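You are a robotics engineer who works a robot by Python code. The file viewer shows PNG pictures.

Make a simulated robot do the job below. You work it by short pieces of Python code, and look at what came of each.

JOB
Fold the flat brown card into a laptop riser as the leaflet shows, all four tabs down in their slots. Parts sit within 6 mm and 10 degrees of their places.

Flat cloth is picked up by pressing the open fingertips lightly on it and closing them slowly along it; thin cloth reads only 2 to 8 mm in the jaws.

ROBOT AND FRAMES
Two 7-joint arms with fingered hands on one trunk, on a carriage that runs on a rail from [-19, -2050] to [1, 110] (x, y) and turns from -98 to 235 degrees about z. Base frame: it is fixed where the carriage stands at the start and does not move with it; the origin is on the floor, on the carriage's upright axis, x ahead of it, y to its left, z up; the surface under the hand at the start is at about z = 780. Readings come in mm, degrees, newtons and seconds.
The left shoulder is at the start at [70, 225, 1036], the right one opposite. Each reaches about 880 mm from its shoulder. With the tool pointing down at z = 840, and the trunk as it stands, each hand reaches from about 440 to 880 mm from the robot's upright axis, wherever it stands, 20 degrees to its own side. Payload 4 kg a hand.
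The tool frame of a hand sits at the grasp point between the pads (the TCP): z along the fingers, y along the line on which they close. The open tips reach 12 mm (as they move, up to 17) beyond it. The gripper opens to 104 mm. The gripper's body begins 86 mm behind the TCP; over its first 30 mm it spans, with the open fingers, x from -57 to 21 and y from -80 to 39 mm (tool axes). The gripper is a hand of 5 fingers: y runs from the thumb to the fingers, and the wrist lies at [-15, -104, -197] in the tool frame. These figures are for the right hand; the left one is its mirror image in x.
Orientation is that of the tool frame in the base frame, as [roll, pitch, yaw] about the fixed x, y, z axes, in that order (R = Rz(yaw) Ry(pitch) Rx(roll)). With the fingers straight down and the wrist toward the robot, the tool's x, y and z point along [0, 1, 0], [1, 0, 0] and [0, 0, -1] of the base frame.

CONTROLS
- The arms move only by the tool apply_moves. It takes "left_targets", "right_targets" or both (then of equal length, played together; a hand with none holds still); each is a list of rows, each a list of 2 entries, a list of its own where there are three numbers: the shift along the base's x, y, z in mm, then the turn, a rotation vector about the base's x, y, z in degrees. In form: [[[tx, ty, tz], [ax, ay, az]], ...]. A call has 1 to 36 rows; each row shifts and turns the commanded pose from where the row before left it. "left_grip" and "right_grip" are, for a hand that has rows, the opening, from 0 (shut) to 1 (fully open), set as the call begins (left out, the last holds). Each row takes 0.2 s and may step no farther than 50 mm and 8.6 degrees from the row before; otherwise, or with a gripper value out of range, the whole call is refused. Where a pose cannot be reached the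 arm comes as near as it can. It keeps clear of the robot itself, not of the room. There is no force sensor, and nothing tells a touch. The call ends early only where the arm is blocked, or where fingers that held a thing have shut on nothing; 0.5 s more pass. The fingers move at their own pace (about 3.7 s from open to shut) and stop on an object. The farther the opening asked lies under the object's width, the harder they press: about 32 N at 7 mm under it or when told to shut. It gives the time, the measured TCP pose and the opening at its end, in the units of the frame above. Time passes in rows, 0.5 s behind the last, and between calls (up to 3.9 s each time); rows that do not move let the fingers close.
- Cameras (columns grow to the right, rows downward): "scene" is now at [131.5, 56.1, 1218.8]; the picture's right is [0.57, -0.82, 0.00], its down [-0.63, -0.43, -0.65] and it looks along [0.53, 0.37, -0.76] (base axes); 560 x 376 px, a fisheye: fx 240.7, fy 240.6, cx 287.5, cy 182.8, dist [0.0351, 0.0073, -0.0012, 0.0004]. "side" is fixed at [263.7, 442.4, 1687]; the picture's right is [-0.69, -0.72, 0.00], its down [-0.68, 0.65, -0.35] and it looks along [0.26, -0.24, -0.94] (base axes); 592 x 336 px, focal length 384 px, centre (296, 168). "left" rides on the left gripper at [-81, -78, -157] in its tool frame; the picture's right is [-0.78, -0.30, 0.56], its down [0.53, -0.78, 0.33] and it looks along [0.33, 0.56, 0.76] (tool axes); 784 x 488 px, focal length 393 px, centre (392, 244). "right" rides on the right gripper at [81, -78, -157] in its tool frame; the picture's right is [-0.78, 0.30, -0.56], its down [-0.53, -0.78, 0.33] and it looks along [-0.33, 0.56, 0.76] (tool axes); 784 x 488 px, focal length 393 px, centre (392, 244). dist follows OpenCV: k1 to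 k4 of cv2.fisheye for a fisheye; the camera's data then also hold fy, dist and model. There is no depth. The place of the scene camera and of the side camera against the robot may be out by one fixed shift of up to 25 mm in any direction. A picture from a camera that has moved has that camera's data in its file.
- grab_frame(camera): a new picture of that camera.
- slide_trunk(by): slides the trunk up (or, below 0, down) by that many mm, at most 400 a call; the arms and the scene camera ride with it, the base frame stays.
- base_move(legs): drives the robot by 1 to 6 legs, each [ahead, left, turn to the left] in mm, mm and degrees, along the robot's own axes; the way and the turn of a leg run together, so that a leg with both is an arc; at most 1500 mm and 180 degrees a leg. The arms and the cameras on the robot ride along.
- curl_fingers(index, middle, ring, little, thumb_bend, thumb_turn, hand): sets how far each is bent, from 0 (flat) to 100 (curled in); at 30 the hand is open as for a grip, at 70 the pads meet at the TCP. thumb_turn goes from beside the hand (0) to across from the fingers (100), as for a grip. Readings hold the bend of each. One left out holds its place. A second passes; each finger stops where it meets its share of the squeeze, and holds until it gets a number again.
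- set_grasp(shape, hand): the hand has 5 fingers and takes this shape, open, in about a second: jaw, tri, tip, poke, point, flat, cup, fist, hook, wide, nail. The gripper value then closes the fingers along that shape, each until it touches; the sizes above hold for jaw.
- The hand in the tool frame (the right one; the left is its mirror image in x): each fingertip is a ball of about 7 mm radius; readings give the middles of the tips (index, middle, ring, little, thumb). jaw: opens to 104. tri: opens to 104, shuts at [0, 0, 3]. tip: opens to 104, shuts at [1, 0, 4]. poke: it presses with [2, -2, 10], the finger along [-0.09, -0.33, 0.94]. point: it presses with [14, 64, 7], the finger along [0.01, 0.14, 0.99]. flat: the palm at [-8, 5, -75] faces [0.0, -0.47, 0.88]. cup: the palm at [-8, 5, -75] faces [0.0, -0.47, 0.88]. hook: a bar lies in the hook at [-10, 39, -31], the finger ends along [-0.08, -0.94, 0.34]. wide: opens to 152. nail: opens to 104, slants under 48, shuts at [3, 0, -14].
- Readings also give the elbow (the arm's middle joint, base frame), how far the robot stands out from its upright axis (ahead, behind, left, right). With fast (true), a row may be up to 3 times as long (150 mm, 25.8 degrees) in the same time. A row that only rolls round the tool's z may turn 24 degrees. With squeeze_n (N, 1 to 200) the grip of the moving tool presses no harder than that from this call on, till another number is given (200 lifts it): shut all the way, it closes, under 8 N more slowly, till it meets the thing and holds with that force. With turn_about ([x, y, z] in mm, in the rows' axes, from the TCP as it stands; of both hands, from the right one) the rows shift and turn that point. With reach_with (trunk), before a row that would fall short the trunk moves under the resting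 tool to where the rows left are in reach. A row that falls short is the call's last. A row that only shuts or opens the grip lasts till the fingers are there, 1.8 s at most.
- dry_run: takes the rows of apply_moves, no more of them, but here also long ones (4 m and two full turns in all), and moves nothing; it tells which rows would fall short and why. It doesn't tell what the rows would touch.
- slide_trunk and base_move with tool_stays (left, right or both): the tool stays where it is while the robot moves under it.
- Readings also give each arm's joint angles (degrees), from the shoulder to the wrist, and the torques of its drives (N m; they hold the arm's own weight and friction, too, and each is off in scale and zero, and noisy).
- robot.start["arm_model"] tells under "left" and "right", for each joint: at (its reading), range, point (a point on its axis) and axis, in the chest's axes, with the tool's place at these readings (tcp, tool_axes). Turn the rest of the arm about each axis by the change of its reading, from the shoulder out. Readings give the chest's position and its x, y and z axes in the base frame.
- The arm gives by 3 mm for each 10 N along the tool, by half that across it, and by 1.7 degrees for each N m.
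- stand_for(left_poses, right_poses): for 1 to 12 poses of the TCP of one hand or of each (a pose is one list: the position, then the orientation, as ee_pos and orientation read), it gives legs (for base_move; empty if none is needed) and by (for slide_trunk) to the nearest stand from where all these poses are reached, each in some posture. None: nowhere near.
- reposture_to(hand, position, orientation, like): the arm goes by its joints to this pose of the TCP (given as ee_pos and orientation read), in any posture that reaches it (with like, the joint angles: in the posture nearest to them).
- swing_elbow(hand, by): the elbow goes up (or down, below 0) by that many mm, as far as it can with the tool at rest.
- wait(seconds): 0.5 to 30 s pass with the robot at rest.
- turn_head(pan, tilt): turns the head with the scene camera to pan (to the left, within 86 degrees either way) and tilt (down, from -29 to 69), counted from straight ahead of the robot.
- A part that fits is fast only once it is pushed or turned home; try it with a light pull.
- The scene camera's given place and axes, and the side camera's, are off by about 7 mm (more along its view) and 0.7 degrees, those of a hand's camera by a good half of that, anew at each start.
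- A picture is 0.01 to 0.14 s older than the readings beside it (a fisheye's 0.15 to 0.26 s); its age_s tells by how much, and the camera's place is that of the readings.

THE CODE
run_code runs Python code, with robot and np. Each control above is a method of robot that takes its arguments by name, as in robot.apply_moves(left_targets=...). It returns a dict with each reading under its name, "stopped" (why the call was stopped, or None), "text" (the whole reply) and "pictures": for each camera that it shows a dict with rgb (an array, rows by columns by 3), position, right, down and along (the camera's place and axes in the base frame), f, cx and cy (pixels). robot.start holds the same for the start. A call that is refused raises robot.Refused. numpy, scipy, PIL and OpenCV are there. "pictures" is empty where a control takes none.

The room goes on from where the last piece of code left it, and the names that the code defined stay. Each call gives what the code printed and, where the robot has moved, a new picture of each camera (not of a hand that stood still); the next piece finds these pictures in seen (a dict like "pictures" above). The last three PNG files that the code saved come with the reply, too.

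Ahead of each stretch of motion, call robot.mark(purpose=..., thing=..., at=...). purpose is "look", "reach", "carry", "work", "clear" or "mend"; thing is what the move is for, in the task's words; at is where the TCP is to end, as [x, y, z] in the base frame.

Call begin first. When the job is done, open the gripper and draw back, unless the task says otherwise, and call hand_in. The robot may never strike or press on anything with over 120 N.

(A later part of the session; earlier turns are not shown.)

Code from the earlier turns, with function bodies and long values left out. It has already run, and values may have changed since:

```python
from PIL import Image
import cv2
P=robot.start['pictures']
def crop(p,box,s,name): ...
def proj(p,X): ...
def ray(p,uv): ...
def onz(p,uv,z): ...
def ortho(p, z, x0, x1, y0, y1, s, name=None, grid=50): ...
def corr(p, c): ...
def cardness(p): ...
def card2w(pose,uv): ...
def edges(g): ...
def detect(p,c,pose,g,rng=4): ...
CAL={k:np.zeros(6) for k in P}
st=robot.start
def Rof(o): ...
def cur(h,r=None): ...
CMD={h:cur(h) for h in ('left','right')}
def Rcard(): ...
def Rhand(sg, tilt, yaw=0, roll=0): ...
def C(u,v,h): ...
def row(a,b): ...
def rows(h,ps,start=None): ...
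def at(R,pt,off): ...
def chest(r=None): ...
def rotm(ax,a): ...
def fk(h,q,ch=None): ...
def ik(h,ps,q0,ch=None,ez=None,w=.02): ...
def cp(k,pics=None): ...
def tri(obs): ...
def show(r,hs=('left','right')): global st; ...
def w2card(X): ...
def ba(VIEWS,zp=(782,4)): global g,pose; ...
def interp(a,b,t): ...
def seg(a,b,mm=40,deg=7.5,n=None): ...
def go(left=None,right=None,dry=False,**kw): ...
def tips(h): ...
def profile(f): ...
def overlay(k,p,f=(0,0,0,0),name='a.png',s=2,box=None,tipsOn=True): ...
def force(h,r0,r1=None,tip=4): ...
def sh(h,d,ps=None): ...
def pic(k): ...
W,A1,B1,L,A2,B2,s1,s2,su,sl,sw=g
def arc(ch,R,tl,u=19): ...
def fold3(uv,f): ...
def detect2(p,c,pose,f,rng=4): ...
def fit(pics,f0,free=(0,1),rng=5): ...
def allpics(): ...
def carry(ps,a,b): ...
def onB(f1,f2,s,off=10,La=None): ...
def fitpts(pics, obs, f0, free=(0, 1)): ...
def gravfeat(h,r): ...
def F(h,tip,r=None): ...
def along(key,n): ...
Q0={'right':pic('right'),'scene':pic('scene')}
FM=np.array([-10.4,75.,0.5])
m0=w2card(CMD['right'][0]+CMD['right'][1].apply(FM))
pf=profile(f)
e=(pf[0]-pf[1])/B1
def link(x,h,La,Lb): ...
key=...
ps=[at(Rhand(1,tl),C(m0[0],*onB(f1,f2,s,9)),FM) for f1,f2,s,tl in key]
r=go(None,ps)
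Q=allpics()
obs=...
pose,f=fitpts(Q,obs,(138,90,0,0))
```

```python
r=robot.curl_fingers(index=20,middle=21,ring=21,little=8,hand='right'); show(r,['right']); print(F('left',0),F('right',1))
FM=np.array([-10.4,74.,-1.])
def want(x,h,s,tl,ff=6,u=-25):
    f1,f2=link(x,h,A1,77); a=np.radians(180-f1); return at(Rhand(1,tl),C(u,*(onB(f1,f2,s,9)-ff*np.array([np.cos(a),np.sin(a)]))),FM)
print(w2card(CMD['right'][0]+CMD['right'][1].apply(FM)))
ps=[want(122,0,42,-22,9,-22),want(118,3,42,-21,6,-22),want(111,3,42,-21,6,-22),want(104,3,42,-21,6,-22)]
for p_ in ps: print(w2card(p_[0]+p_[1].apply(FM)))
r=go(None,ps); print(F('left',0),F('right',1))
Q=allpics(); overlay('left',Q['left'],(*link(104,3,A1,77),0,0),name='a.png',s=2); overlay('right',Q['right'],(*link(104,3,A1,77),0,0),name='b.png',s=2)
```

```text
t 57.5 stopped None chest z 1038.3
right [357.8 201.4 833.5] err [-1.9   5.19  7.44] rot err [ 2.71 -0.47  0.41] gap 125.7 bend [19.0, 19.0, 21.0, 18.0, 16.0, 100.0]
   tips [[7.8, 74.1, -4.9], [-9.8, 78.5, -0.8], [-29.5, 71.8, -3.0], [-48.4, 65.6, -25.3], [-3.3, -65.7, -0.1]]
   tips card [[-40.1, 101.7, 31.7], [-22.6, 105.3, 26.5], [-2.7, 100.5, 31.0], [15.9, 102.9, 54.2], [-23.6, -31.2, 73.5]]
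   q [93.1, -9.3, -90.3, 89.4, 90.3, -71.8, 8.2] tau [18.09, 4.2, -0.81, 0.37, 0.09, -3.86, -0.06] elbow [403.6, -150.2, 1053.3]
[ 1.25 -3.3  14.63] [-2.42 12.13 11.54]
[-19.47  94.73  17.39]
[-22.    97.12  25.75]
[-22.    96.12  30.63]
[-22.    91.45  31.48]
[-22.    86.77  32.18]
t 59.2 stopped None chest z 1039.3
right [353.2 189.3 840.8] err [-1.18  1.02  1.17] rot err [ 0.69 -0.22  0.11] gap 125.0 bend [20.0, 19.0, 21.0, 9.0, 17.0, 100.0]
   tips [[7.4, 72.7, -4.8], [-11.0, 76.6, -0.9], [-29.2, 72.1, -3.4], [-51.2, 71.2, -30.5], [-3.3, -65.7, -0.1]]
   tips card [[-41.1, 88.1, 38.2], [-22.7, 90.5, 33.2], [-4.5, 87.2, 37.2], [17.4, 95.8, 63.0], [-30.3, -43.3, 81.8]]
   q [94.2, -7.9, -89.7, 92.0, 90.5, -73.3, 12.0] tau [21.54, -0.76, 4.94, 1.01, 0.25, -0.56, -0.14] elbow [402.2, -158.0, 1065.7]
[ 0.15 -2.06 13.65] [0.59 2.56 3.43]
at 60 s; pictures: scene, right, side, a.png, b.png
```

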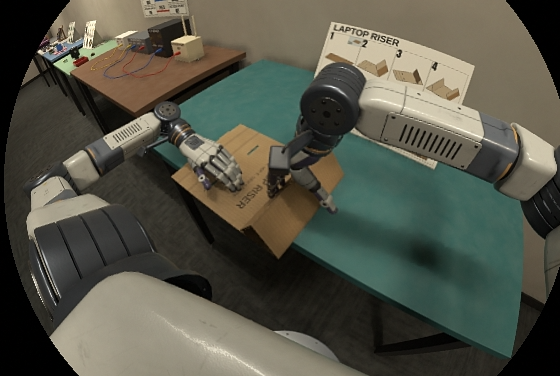

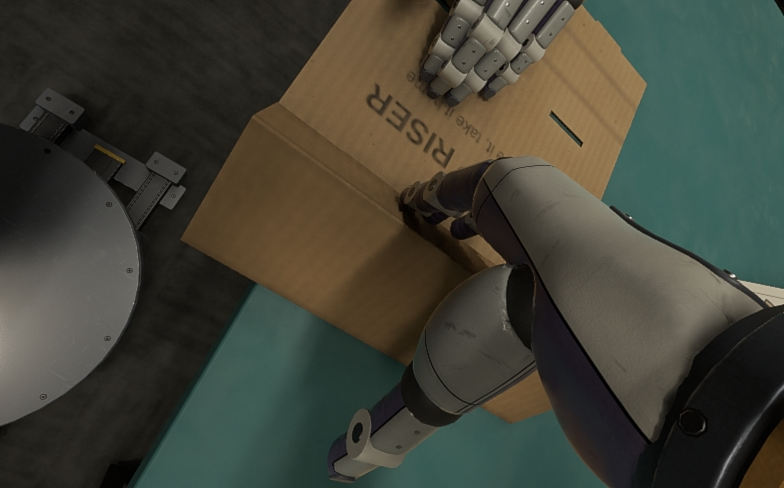

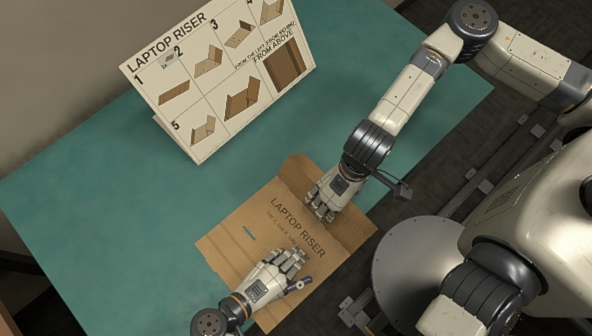

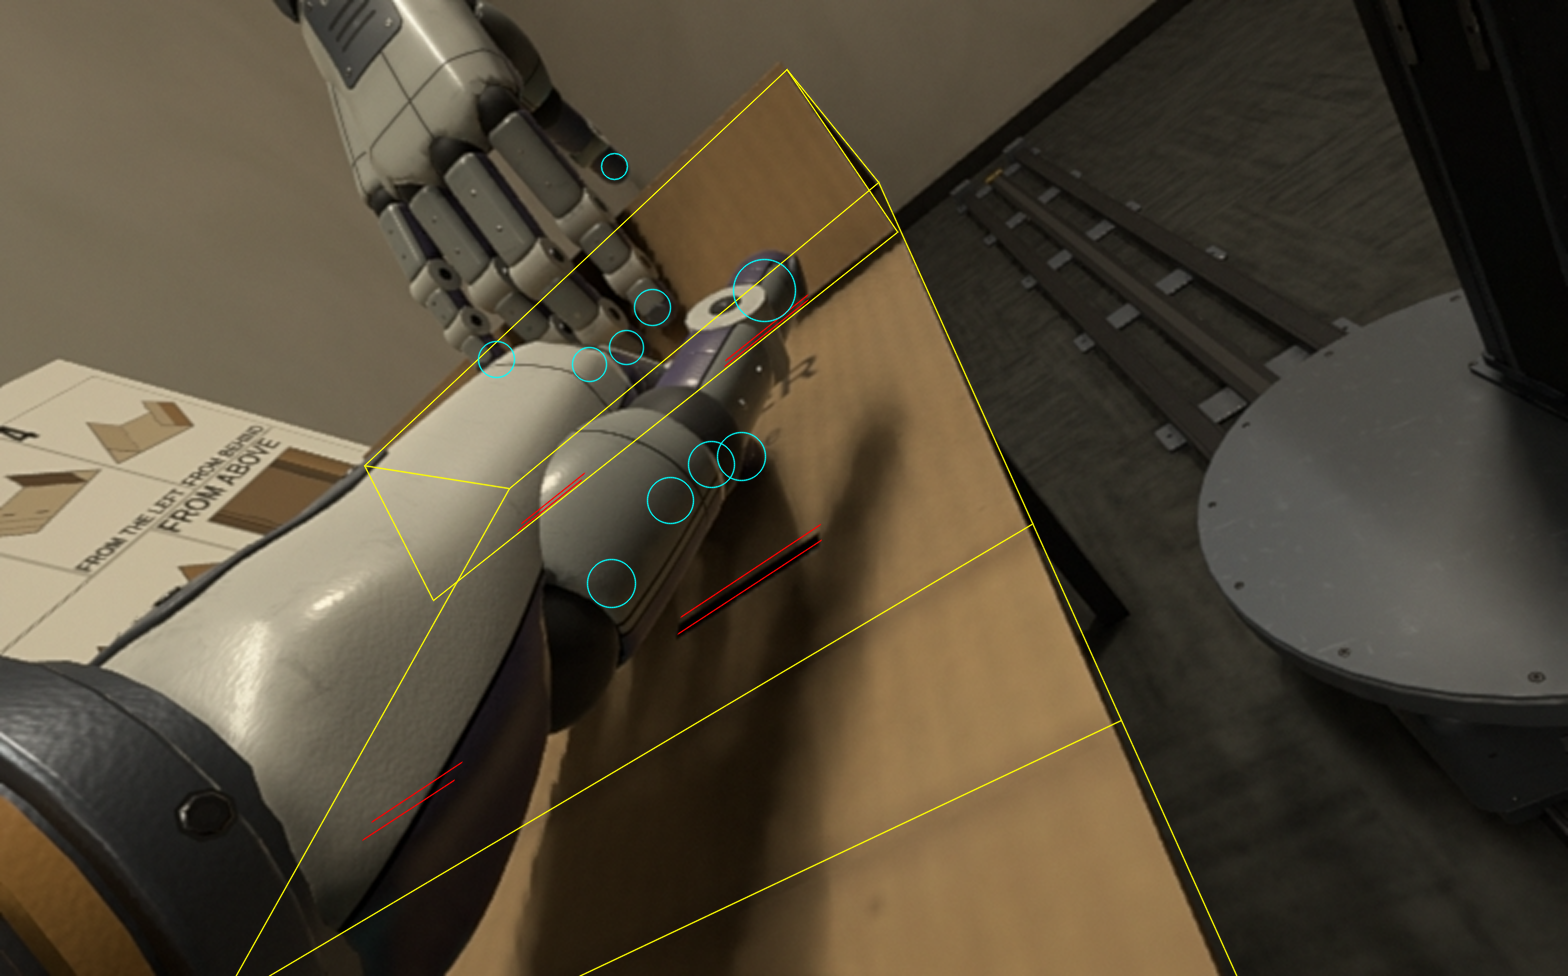

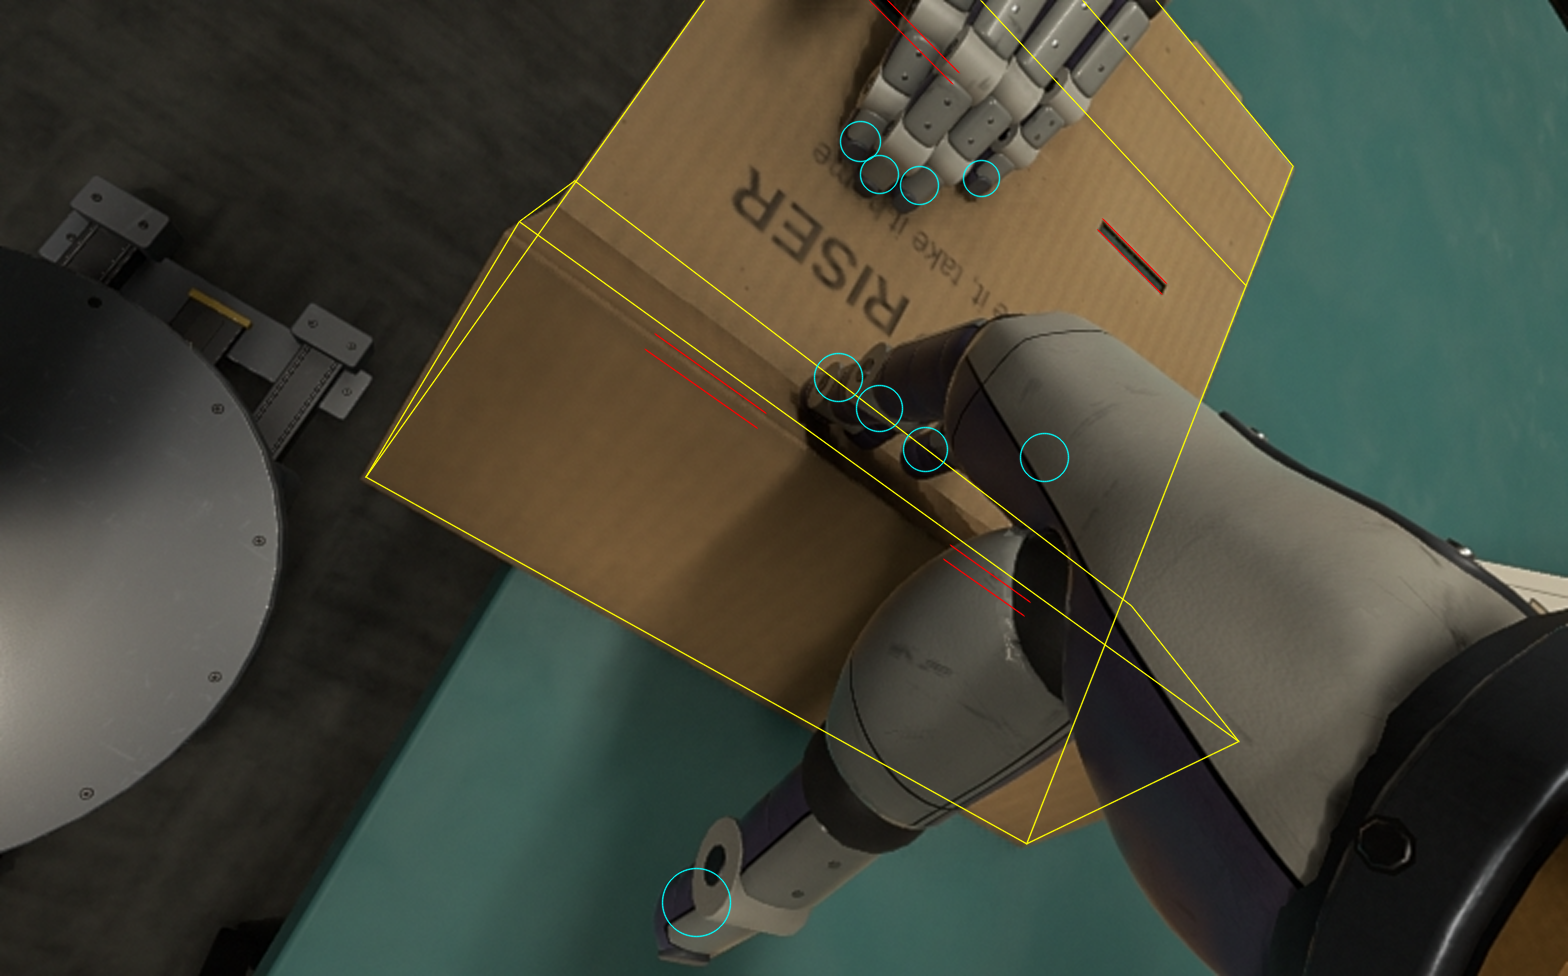

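```python
fixed=[('scene',-1,2,(279.5,258.3)),('scene',-1,5,(171.5,176.8)),('scene',1,5,(240,123.7)),('scene',1,2,(344,174)),('side',1,5,(194.5,243.5)),('side',-1,2,(378,228))]
obs=fixed+[('right',-1,0,(279,102)),('right',-1,1,(255,115)),('right',-1,2,(181,239)),('right',1,2,(513.5,422)),('right',1,5,(646.5,83)),('left',-1,0,(449,114)),('left',-1,1,(391.5,32))]
pose,f=fitpts(Q,obs,(130,105,0,0))
def tabpos(f): pf=profile(f); return pf[1]+(pf[0]-pf[1])*77/B1
print('tab',tabpos(f))
pp,R=cur('right'); m=w2card(pp+R.apply(FM))[1:]; mc=w2card(CMD['right'][0]+CMD['right'][1].apply(FM)); pf=profile(f); e=(pf[0]-pf[1])/B1; s_=(m-pf[1])@e; print(m,mc,s_,np.cross(e,m-pf[1]))
d0=mc[1:]-onB(*f[:2],s_,9); print(d0)
x0,h0=tabpos(f)
ps=[at(Rhand(1,tl),C(mc[0],*(onB(*link(x,h,A1,77),s,9)+d0)),FM) for x,h,s,tl in zip(np.linspace(x0,78.5,5)[1:],np.linspace(h0,1.5,5)[1:],np.linspace(s_,s_-.5,5)[1:],np.linspace(-21,-24,5)[1:])]
r=go(None,ps); print(F('left',0),F('right',1))
Q=allpics(); overlay('left',Q['left'],(*link(78.5,1.5,A1,77),0,0),name='a.png',s=5,box=(280,0,500,220)); overlay('scene',Q['scene'],(*link(78.5,1.5,A1,77),0,0),name='b.png',s=8,box=(220,140,360,270));crop(Q['side'],(250,135,390,275),8,'c.png')
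```

```text
res [-0.1  0.  -0.5  0.1  0.6  0.4  1.1  0.2 -0.2  0.5  0.4 -0.  -0.1  0.   0.3 -0.2  0.5  0.  -0.1 -0.  -0.2 -0.1 -0.2 -0.  -0.1 -0.2] 
pose [386.33 169.69 781.87  -1.63] fold [129.66 109.51   0.     0.  ] [[94.2, 4.1], [56.2, 67.7], [0.0, 0.0], [271.2, 0.0], [312.8, 0.0], [346.9, 0.0]]
tab [95.62  1.61]
[88.42 34.23] [-21.97  87.1   32.18] 45.298602261588314 10.525474432810071
[-0.   -1.27]
t 61.1 stopped None chest z 1039.3
right [355.2 178.  846.9] err [1.04 0.73 2.4 ] rot err [ 0.69 -0.42 -0.07] gap 123.7 bend [21.0, 22.0, 23.0, 9.0, 16.0, 100.0]
   tips [[7.6, 71.9, -3.9], [-11.0, 72.8, 1.2], [-29.1, 70.0, -2.3], [-51.2, 71.2, -30.5], [-3.3, -65.7, -0.1]]
   tips card [[-38.7, 75.0, 40.1], [-20.1, 73.8, 35.2], [-2.0, 72.6, 39.7], [19.9, 84.8, 65.2], [-28.3, -52.9, 91.1]]
   q [95.3, -8.0, -89.6, 91.8, 92.1, -76.2, 11.9] tau [21.41, 0.48, 4.79, 0.98, 0.3, -0.4, -0.14] elbow [404.9, -159.1, 1067.3]
[ 0.36 -1.66 14.71] [0.6  2.14 3.57]
at 62 s; pictures: scene, right, side, a.png, b.png, c.png
```

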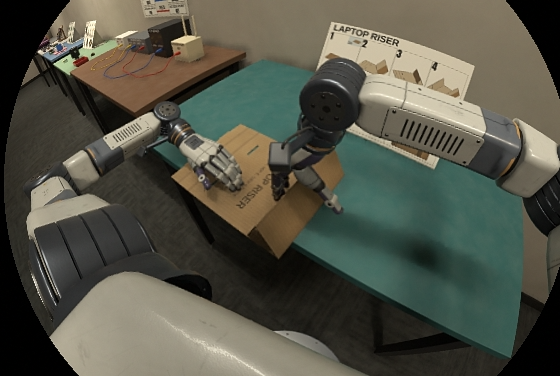

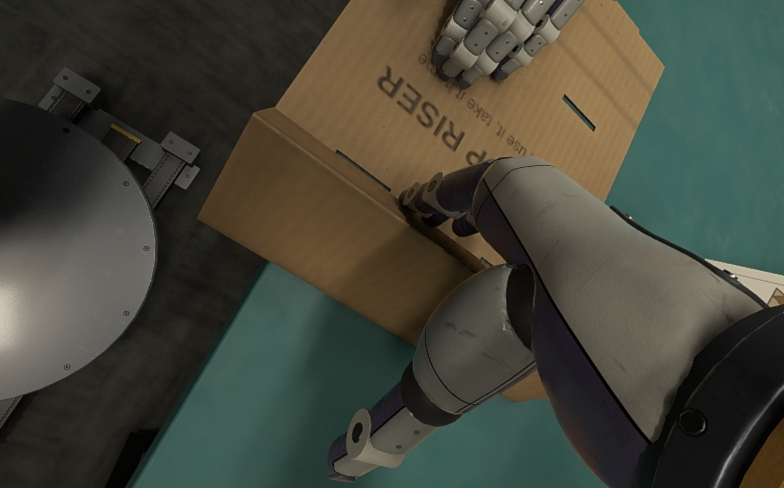

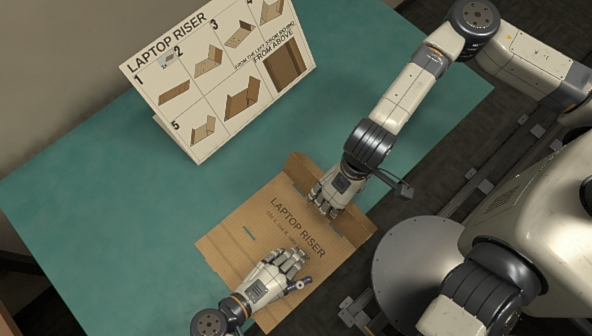

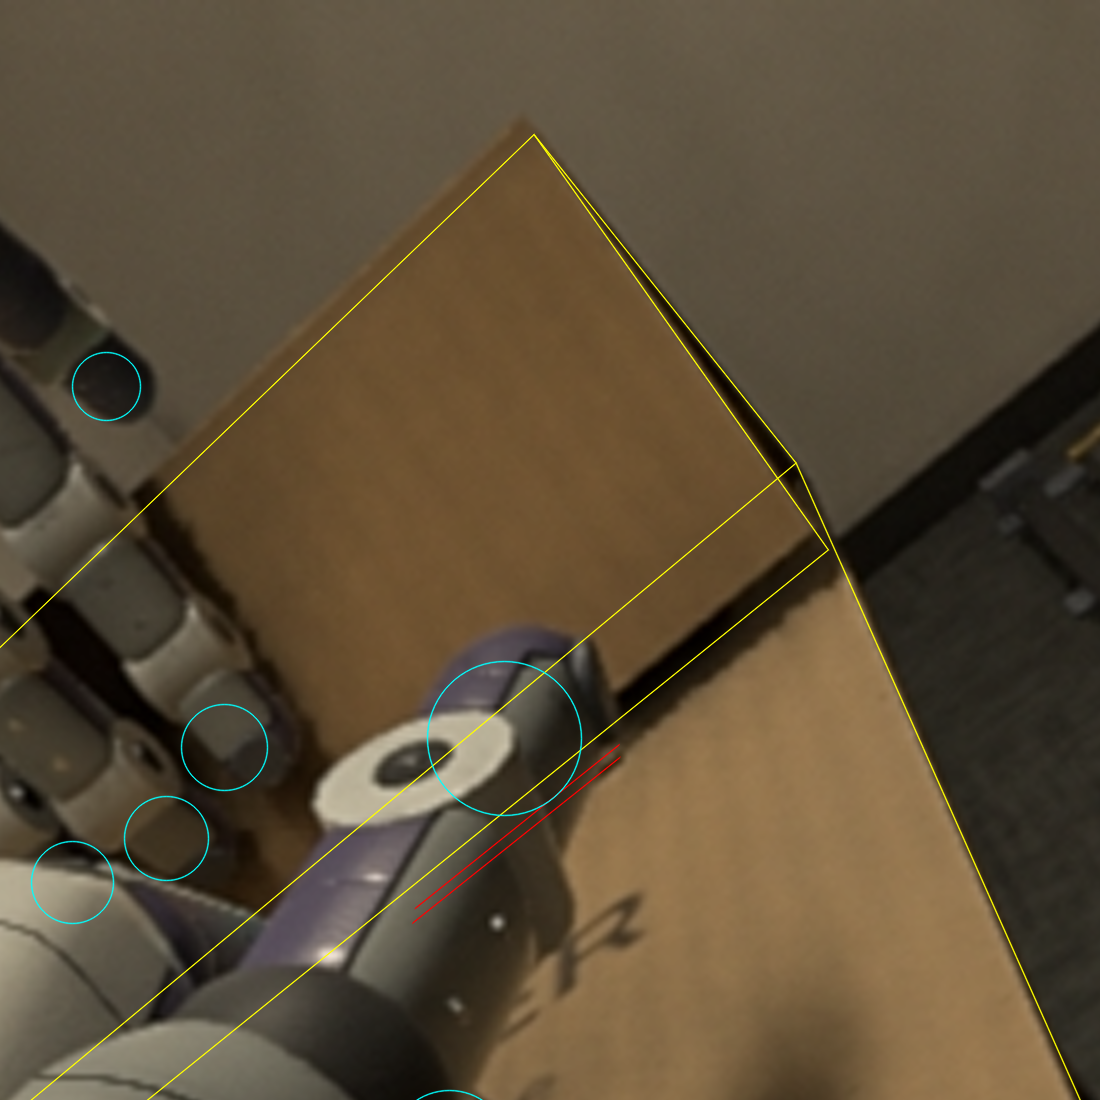

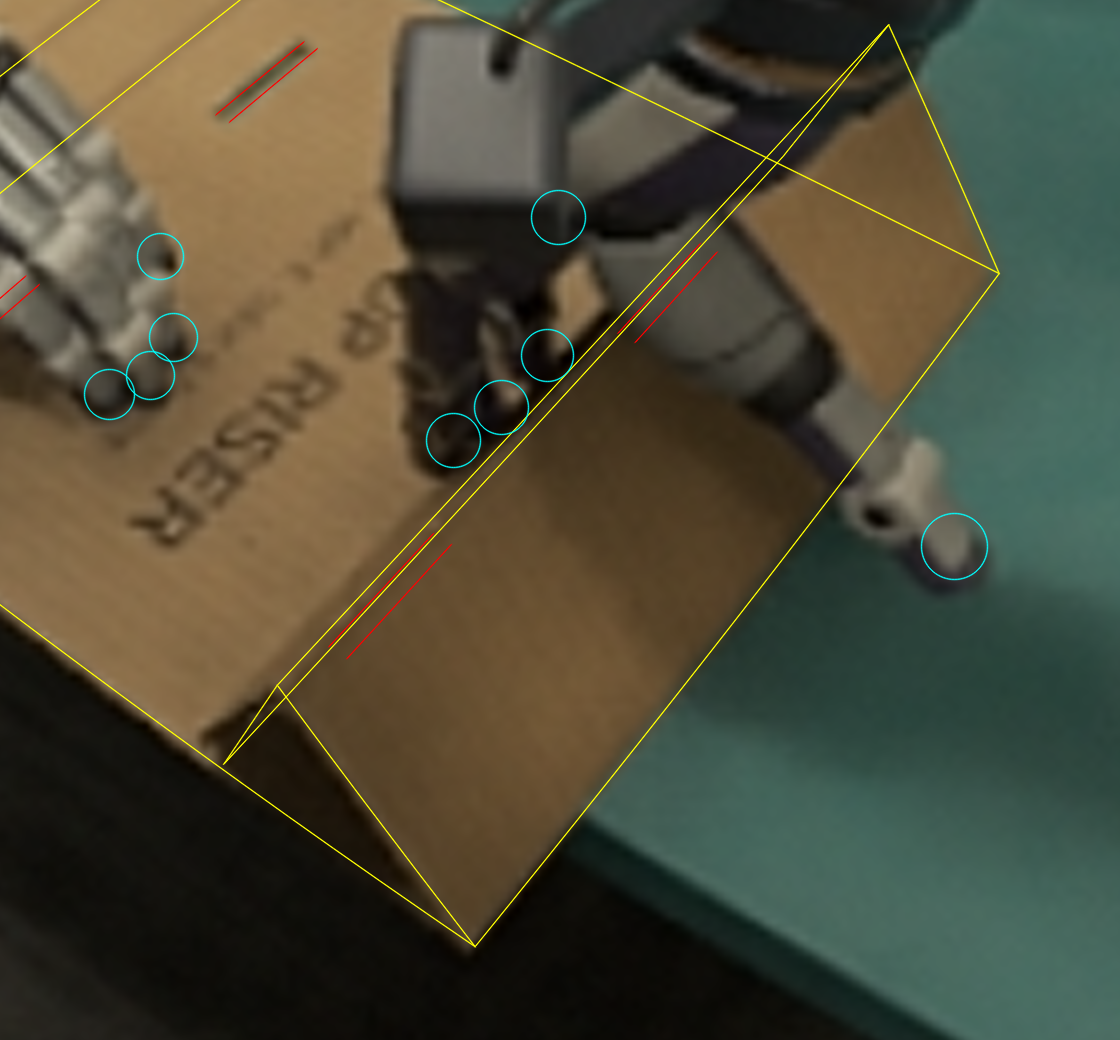

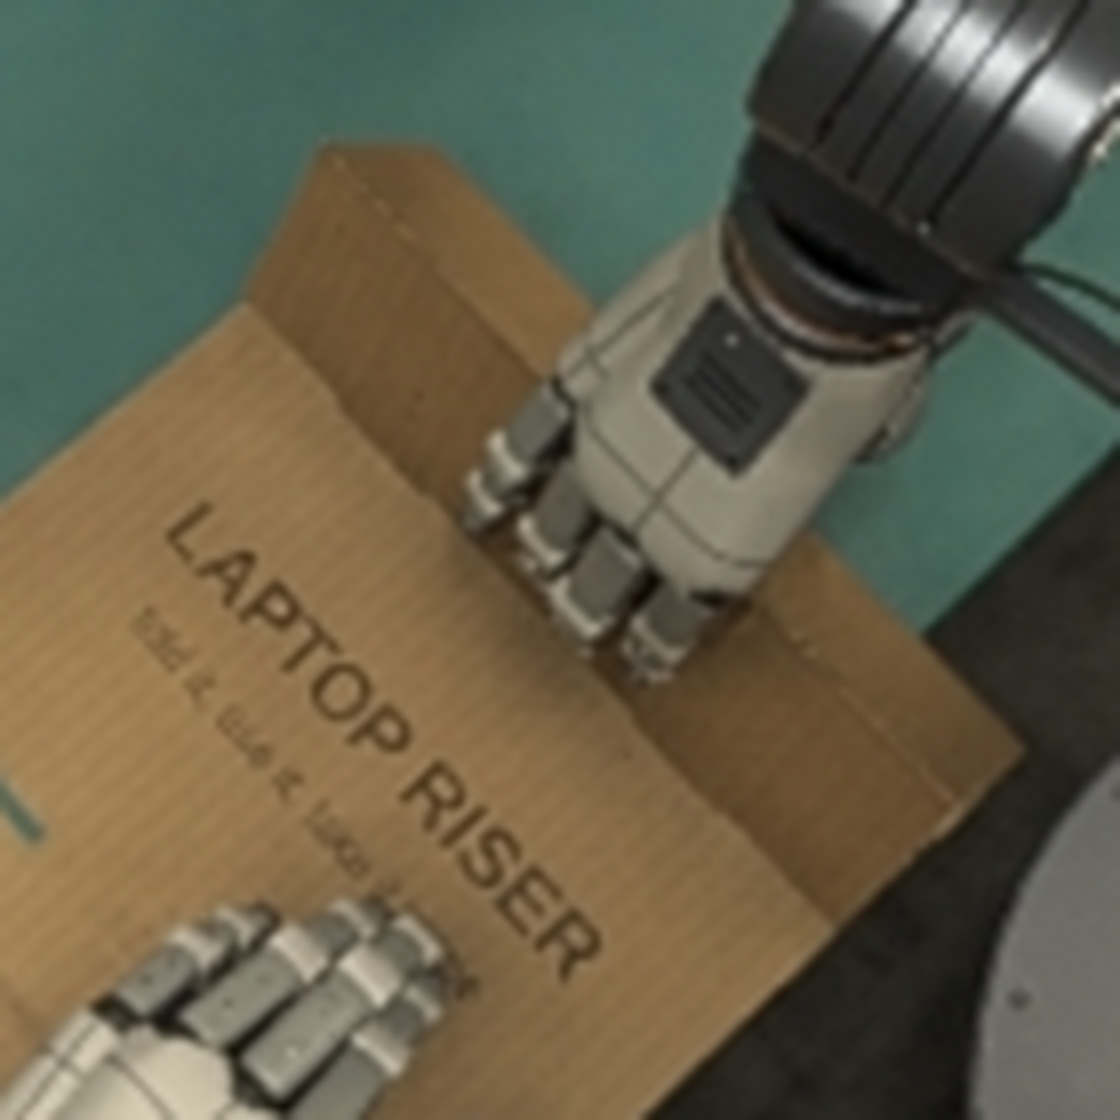

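```python
obs=fixed+[('right',-1,0,(275,107)),('right',-1,1,(252.5,113)),('right',-1,2,(197,217)),('right',1,5,(664,67)),('left',-1,0,(443,105)),('left',-1,1,(385,24))]
pose_,f=fitpts(Q,obs,(124,125,0,0)); print(tabpos(f))
crop(Q['right'],(240,90,420,220),7,'a.png'); overlay('right',Q['right'],f,name='b.png',s=7,box=(240,90,420,220))
print(w2card(corr(Q['right'],CAL['right'])['position']),w2card(corr(Q['left'],CAL['left'])['position']))
```

```text
res [-0.6  0.2 -0.6  0.   0.6  0.4  1.   0.4 -0.1  0.4  0.5  0.3 -0.   0.   1.   0.1  0.3  0.7  0.1 -0.4 -0.1 -0.2 -0.1 -0.5] 
pose [385.73 169.77 781.87  -1.74] fold [120.56 124.91   0.     0.  ] [[75.5, 8.3], [44.7, 75.8], [0.0, 0.0], [271.2, 0.0], [312.8, 0.0], [346.9, 0.0]]
[76.71  5.73]
[-115.95   -6.08  239.85] [-148.27  378.78   84.17]
at 62 s; pictures: a.png, b.png
```

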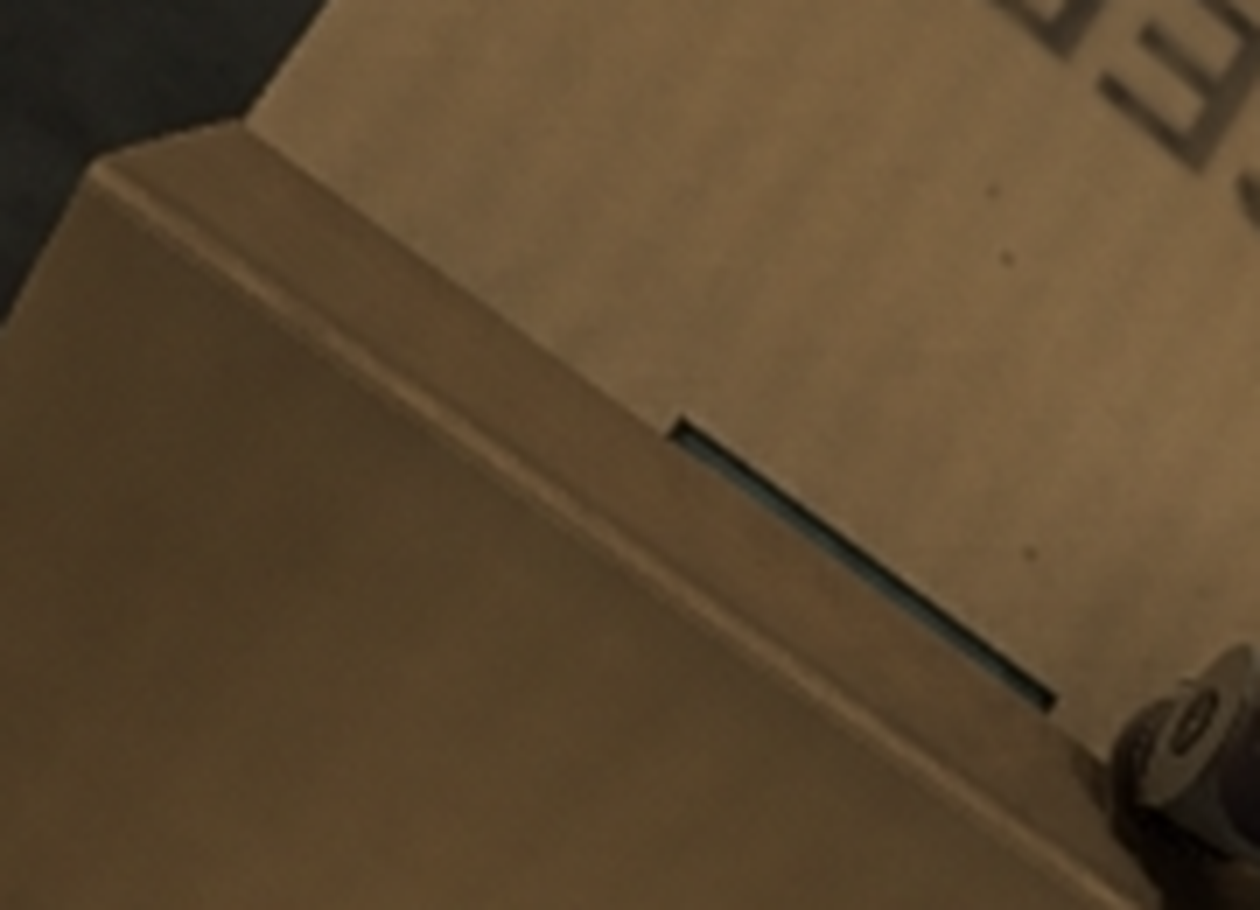

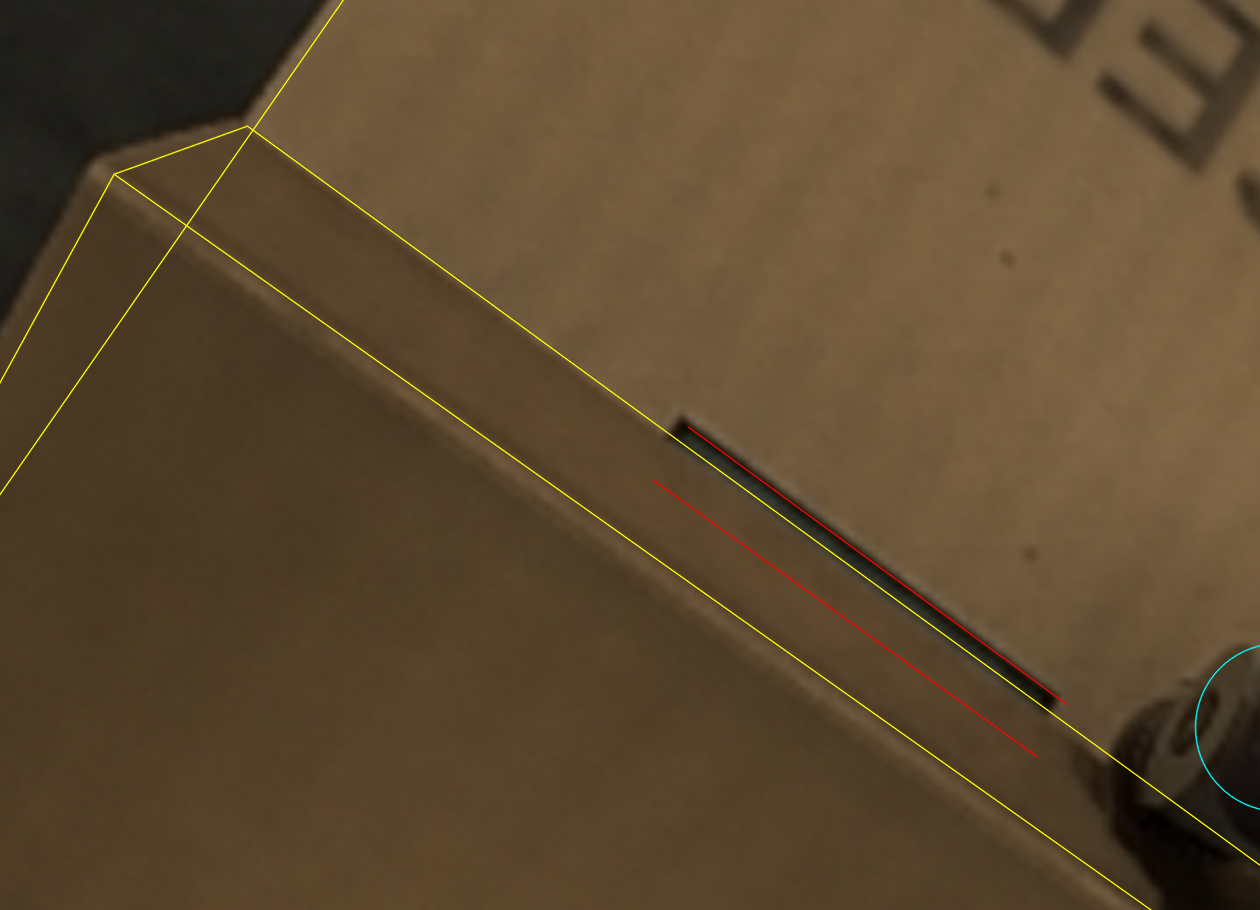

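```python
mc=w2card(CMD['right'][0]+CMD['right'][1].apply(FM)); base_=onB(*f[:2],45,9)
ps=[at(Rhand(1,-24),C(mc[0],*(mc[1:]+onB(*link(x,h,A1,77),45,9)-base_)),FM) for x,h in [(77.5,2.5),(78,-.5),(78,-3),(78,-5)]]
for p_ in ps: print(w2card(p_[0]+p_[1].apply(FM))-mc)
robot.mark(purpose='work',thing="tall flap's two tabs: down into their slots",at=list(ps[-1][0]))
r=go(None,ps); print(F('left',0),F('right',1))
Q=allpics(); crop(Q['right'],(240,90,420,220),7,'a.png'); crop(Q['left'],(280,0,500,220),5,'b.png');crop(Q['side'],(250,135,390,275),8,'c.png')
```

```text
[-0.    2.   -3.06]
[ 0.    3.64 -5.95]
[-0.    4.68 -8.38]
[  0.     5.5  -10.34]
t 64.3 stopped None chest z 1039.3
right [353.4 183.8 835.5] err [-0.91  1.03  1.35] rot err [ 0.19 -0.21 -0.17] gap 124.4 bend [20.0, 21.0, 21.0, 9.0, 17.0, 100.0]
   tips [[7.6, 71.9, -3.9], [-11.5, 74.3, 0.4], [-28.8, 72.1, -4.0], [-51.2, 71.2, -30.5], [-3.3, -65.7, -0.1]]
   tips card [[-40.6, 80.5, 28.2], [-21.5, 81.0, 23.3], [-4.2, 80.7, 28.3], [18.1, 90.5, 53.0], [-30.3, -46.9, 80.2]]
   q [94.3, -9.2, -90.6, 90.5, 91.5, -75.9, 11.8] tau [22.73, -1.05, 7.28, 0.68, 0.02, 0.5, -0.09] elbow [399.2, -149.2, 1062.4]
[ 0.68 -1.73 15.67] [ 0.42 -0.47 -0.56]
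at 64 s; pictures: scene, right, side, a.png, b.png, c.png
```

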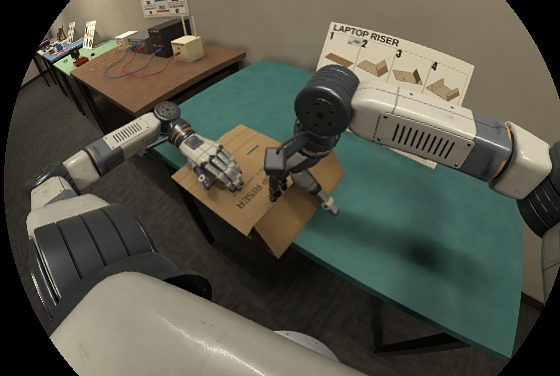

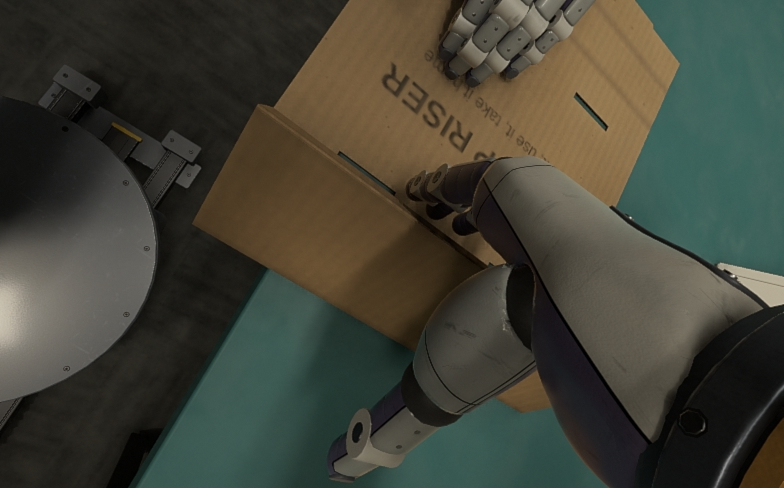

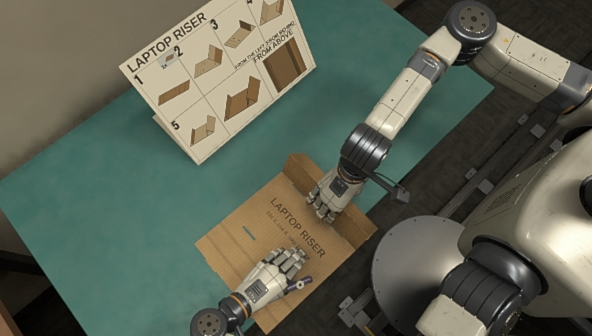

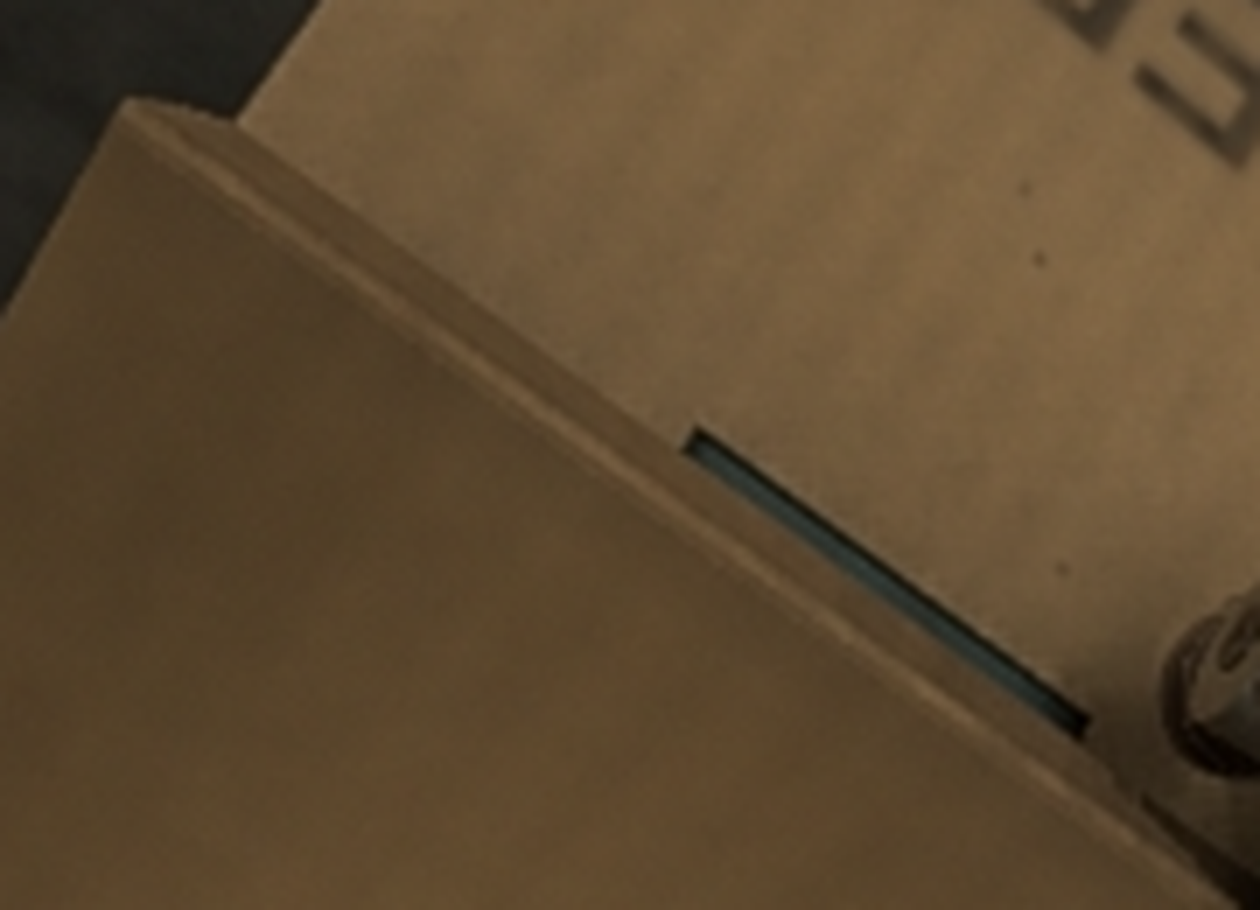

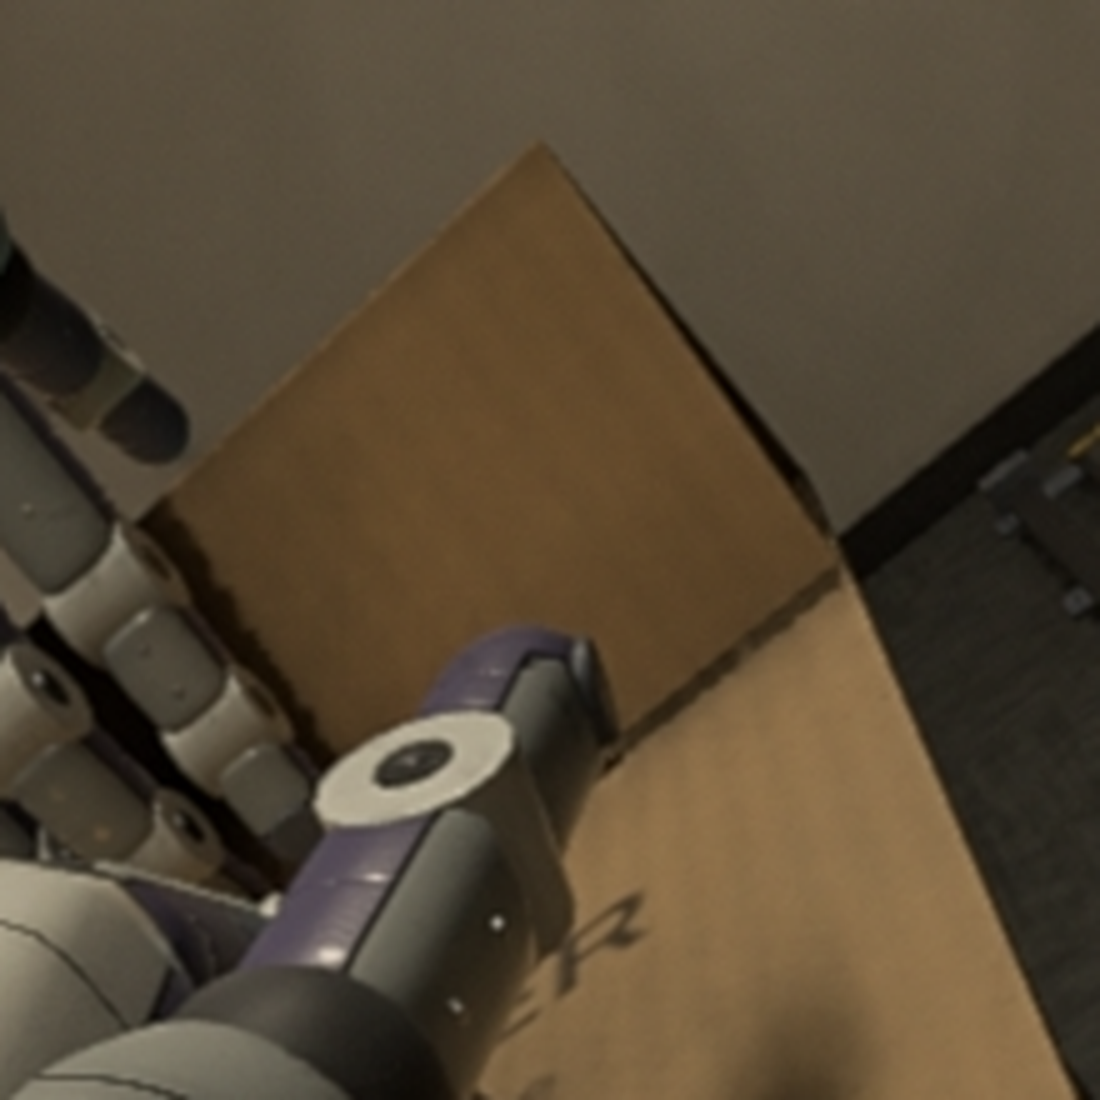

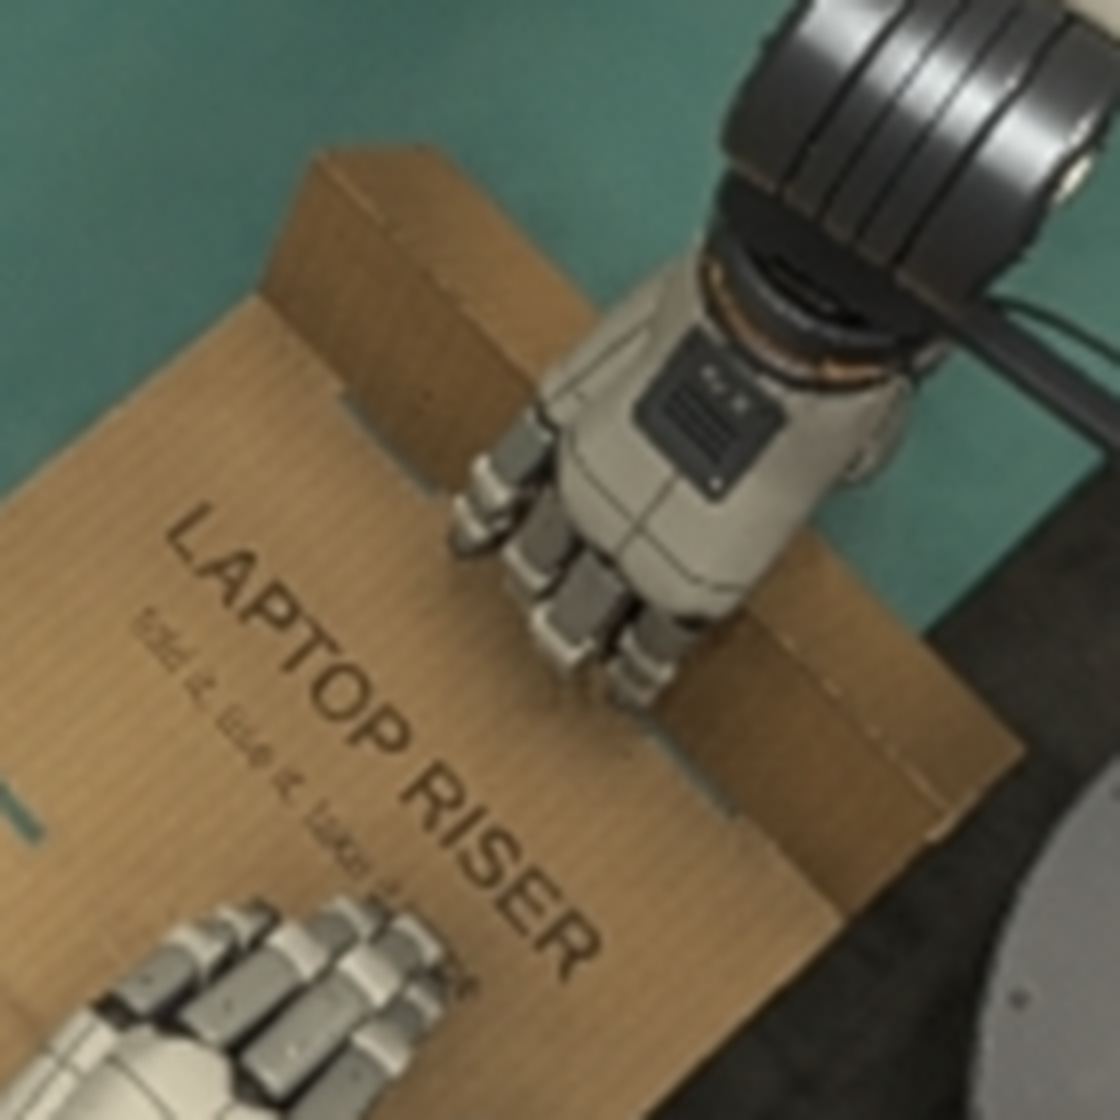

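```python
obs=fixed+[('right',-1,0,(274,107)),('right',-1,1,(257.5,104.5)),('right',-1,2,(193,222)),('right',1,5,(679.5,63.5)),('left',-1,0,(446.5,108.5)),('left',-1,1,(388,29)),('side',1,0,(282,171.5)),('side',1,1,(289.7,154))]
pose,f=fitpts(Q,obs,(126,127,0,0)); print(tabpos(f)); F1=f.copy()
print('nominal',link(76,-1.8,A1,77))
overlay('left',Q['left'],f,name='a.png',s=10,box=(380,70,470,170),tipsOn=False)
# leaflet, straightened, from the right camera's first pictures
def leaf(p,k,name,a0=0,a1=1,b0=0,b1=1,s=3):
    TL=np.array([825.6,386,1044.]);TR=np.array([832.5,-33,1044.]);BL=np.array([678,385.6,780.])
    a,b=np.meshgrid(np.arange(a0,a1,1/420/s),np.arange(b0,b1,1/300/s)); X=TL+a[...,None]*(TR-TL)+b[...,None]*(BL-TL)
    uv=proj(corr(p,CAL[k]),X).astype(np.float32); Image.fromarray(cv2.remap(p['rgb'],uv[...,0],uv[...,1],cv2.INTER_CUBIC)).save(name)
leaf(P['right'],'right','b.png',0,1,.1,1,3.5)
```

```text
res [-0.2  0.3 -0.5  0.3  0.5  0.6  1.1  0.4  0.2  0.4  0.8 -0.1  0.1 -0.2  0.7 -0.4  0.6 -0.1 -0.2 -0.9  0.1  0.4 -0.1 -0.9 -0.1 -1.1 -0.3 -0.8] 
pose [385.87 169.04 781.87  -1.64] fold [124.34 124.84   0.     0.  ] [[76.0, 3.4], [49.6, 72.7], [0.0, 0.0], [271.2, 0.0], [312.8, 0.0], [346.9, 0.0]]
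[77.01  0.68]
nominal (np.float64(125.93716857690585), np.float64(125.62313047992052))
at 64 s; pictures: a.png, b.png
```

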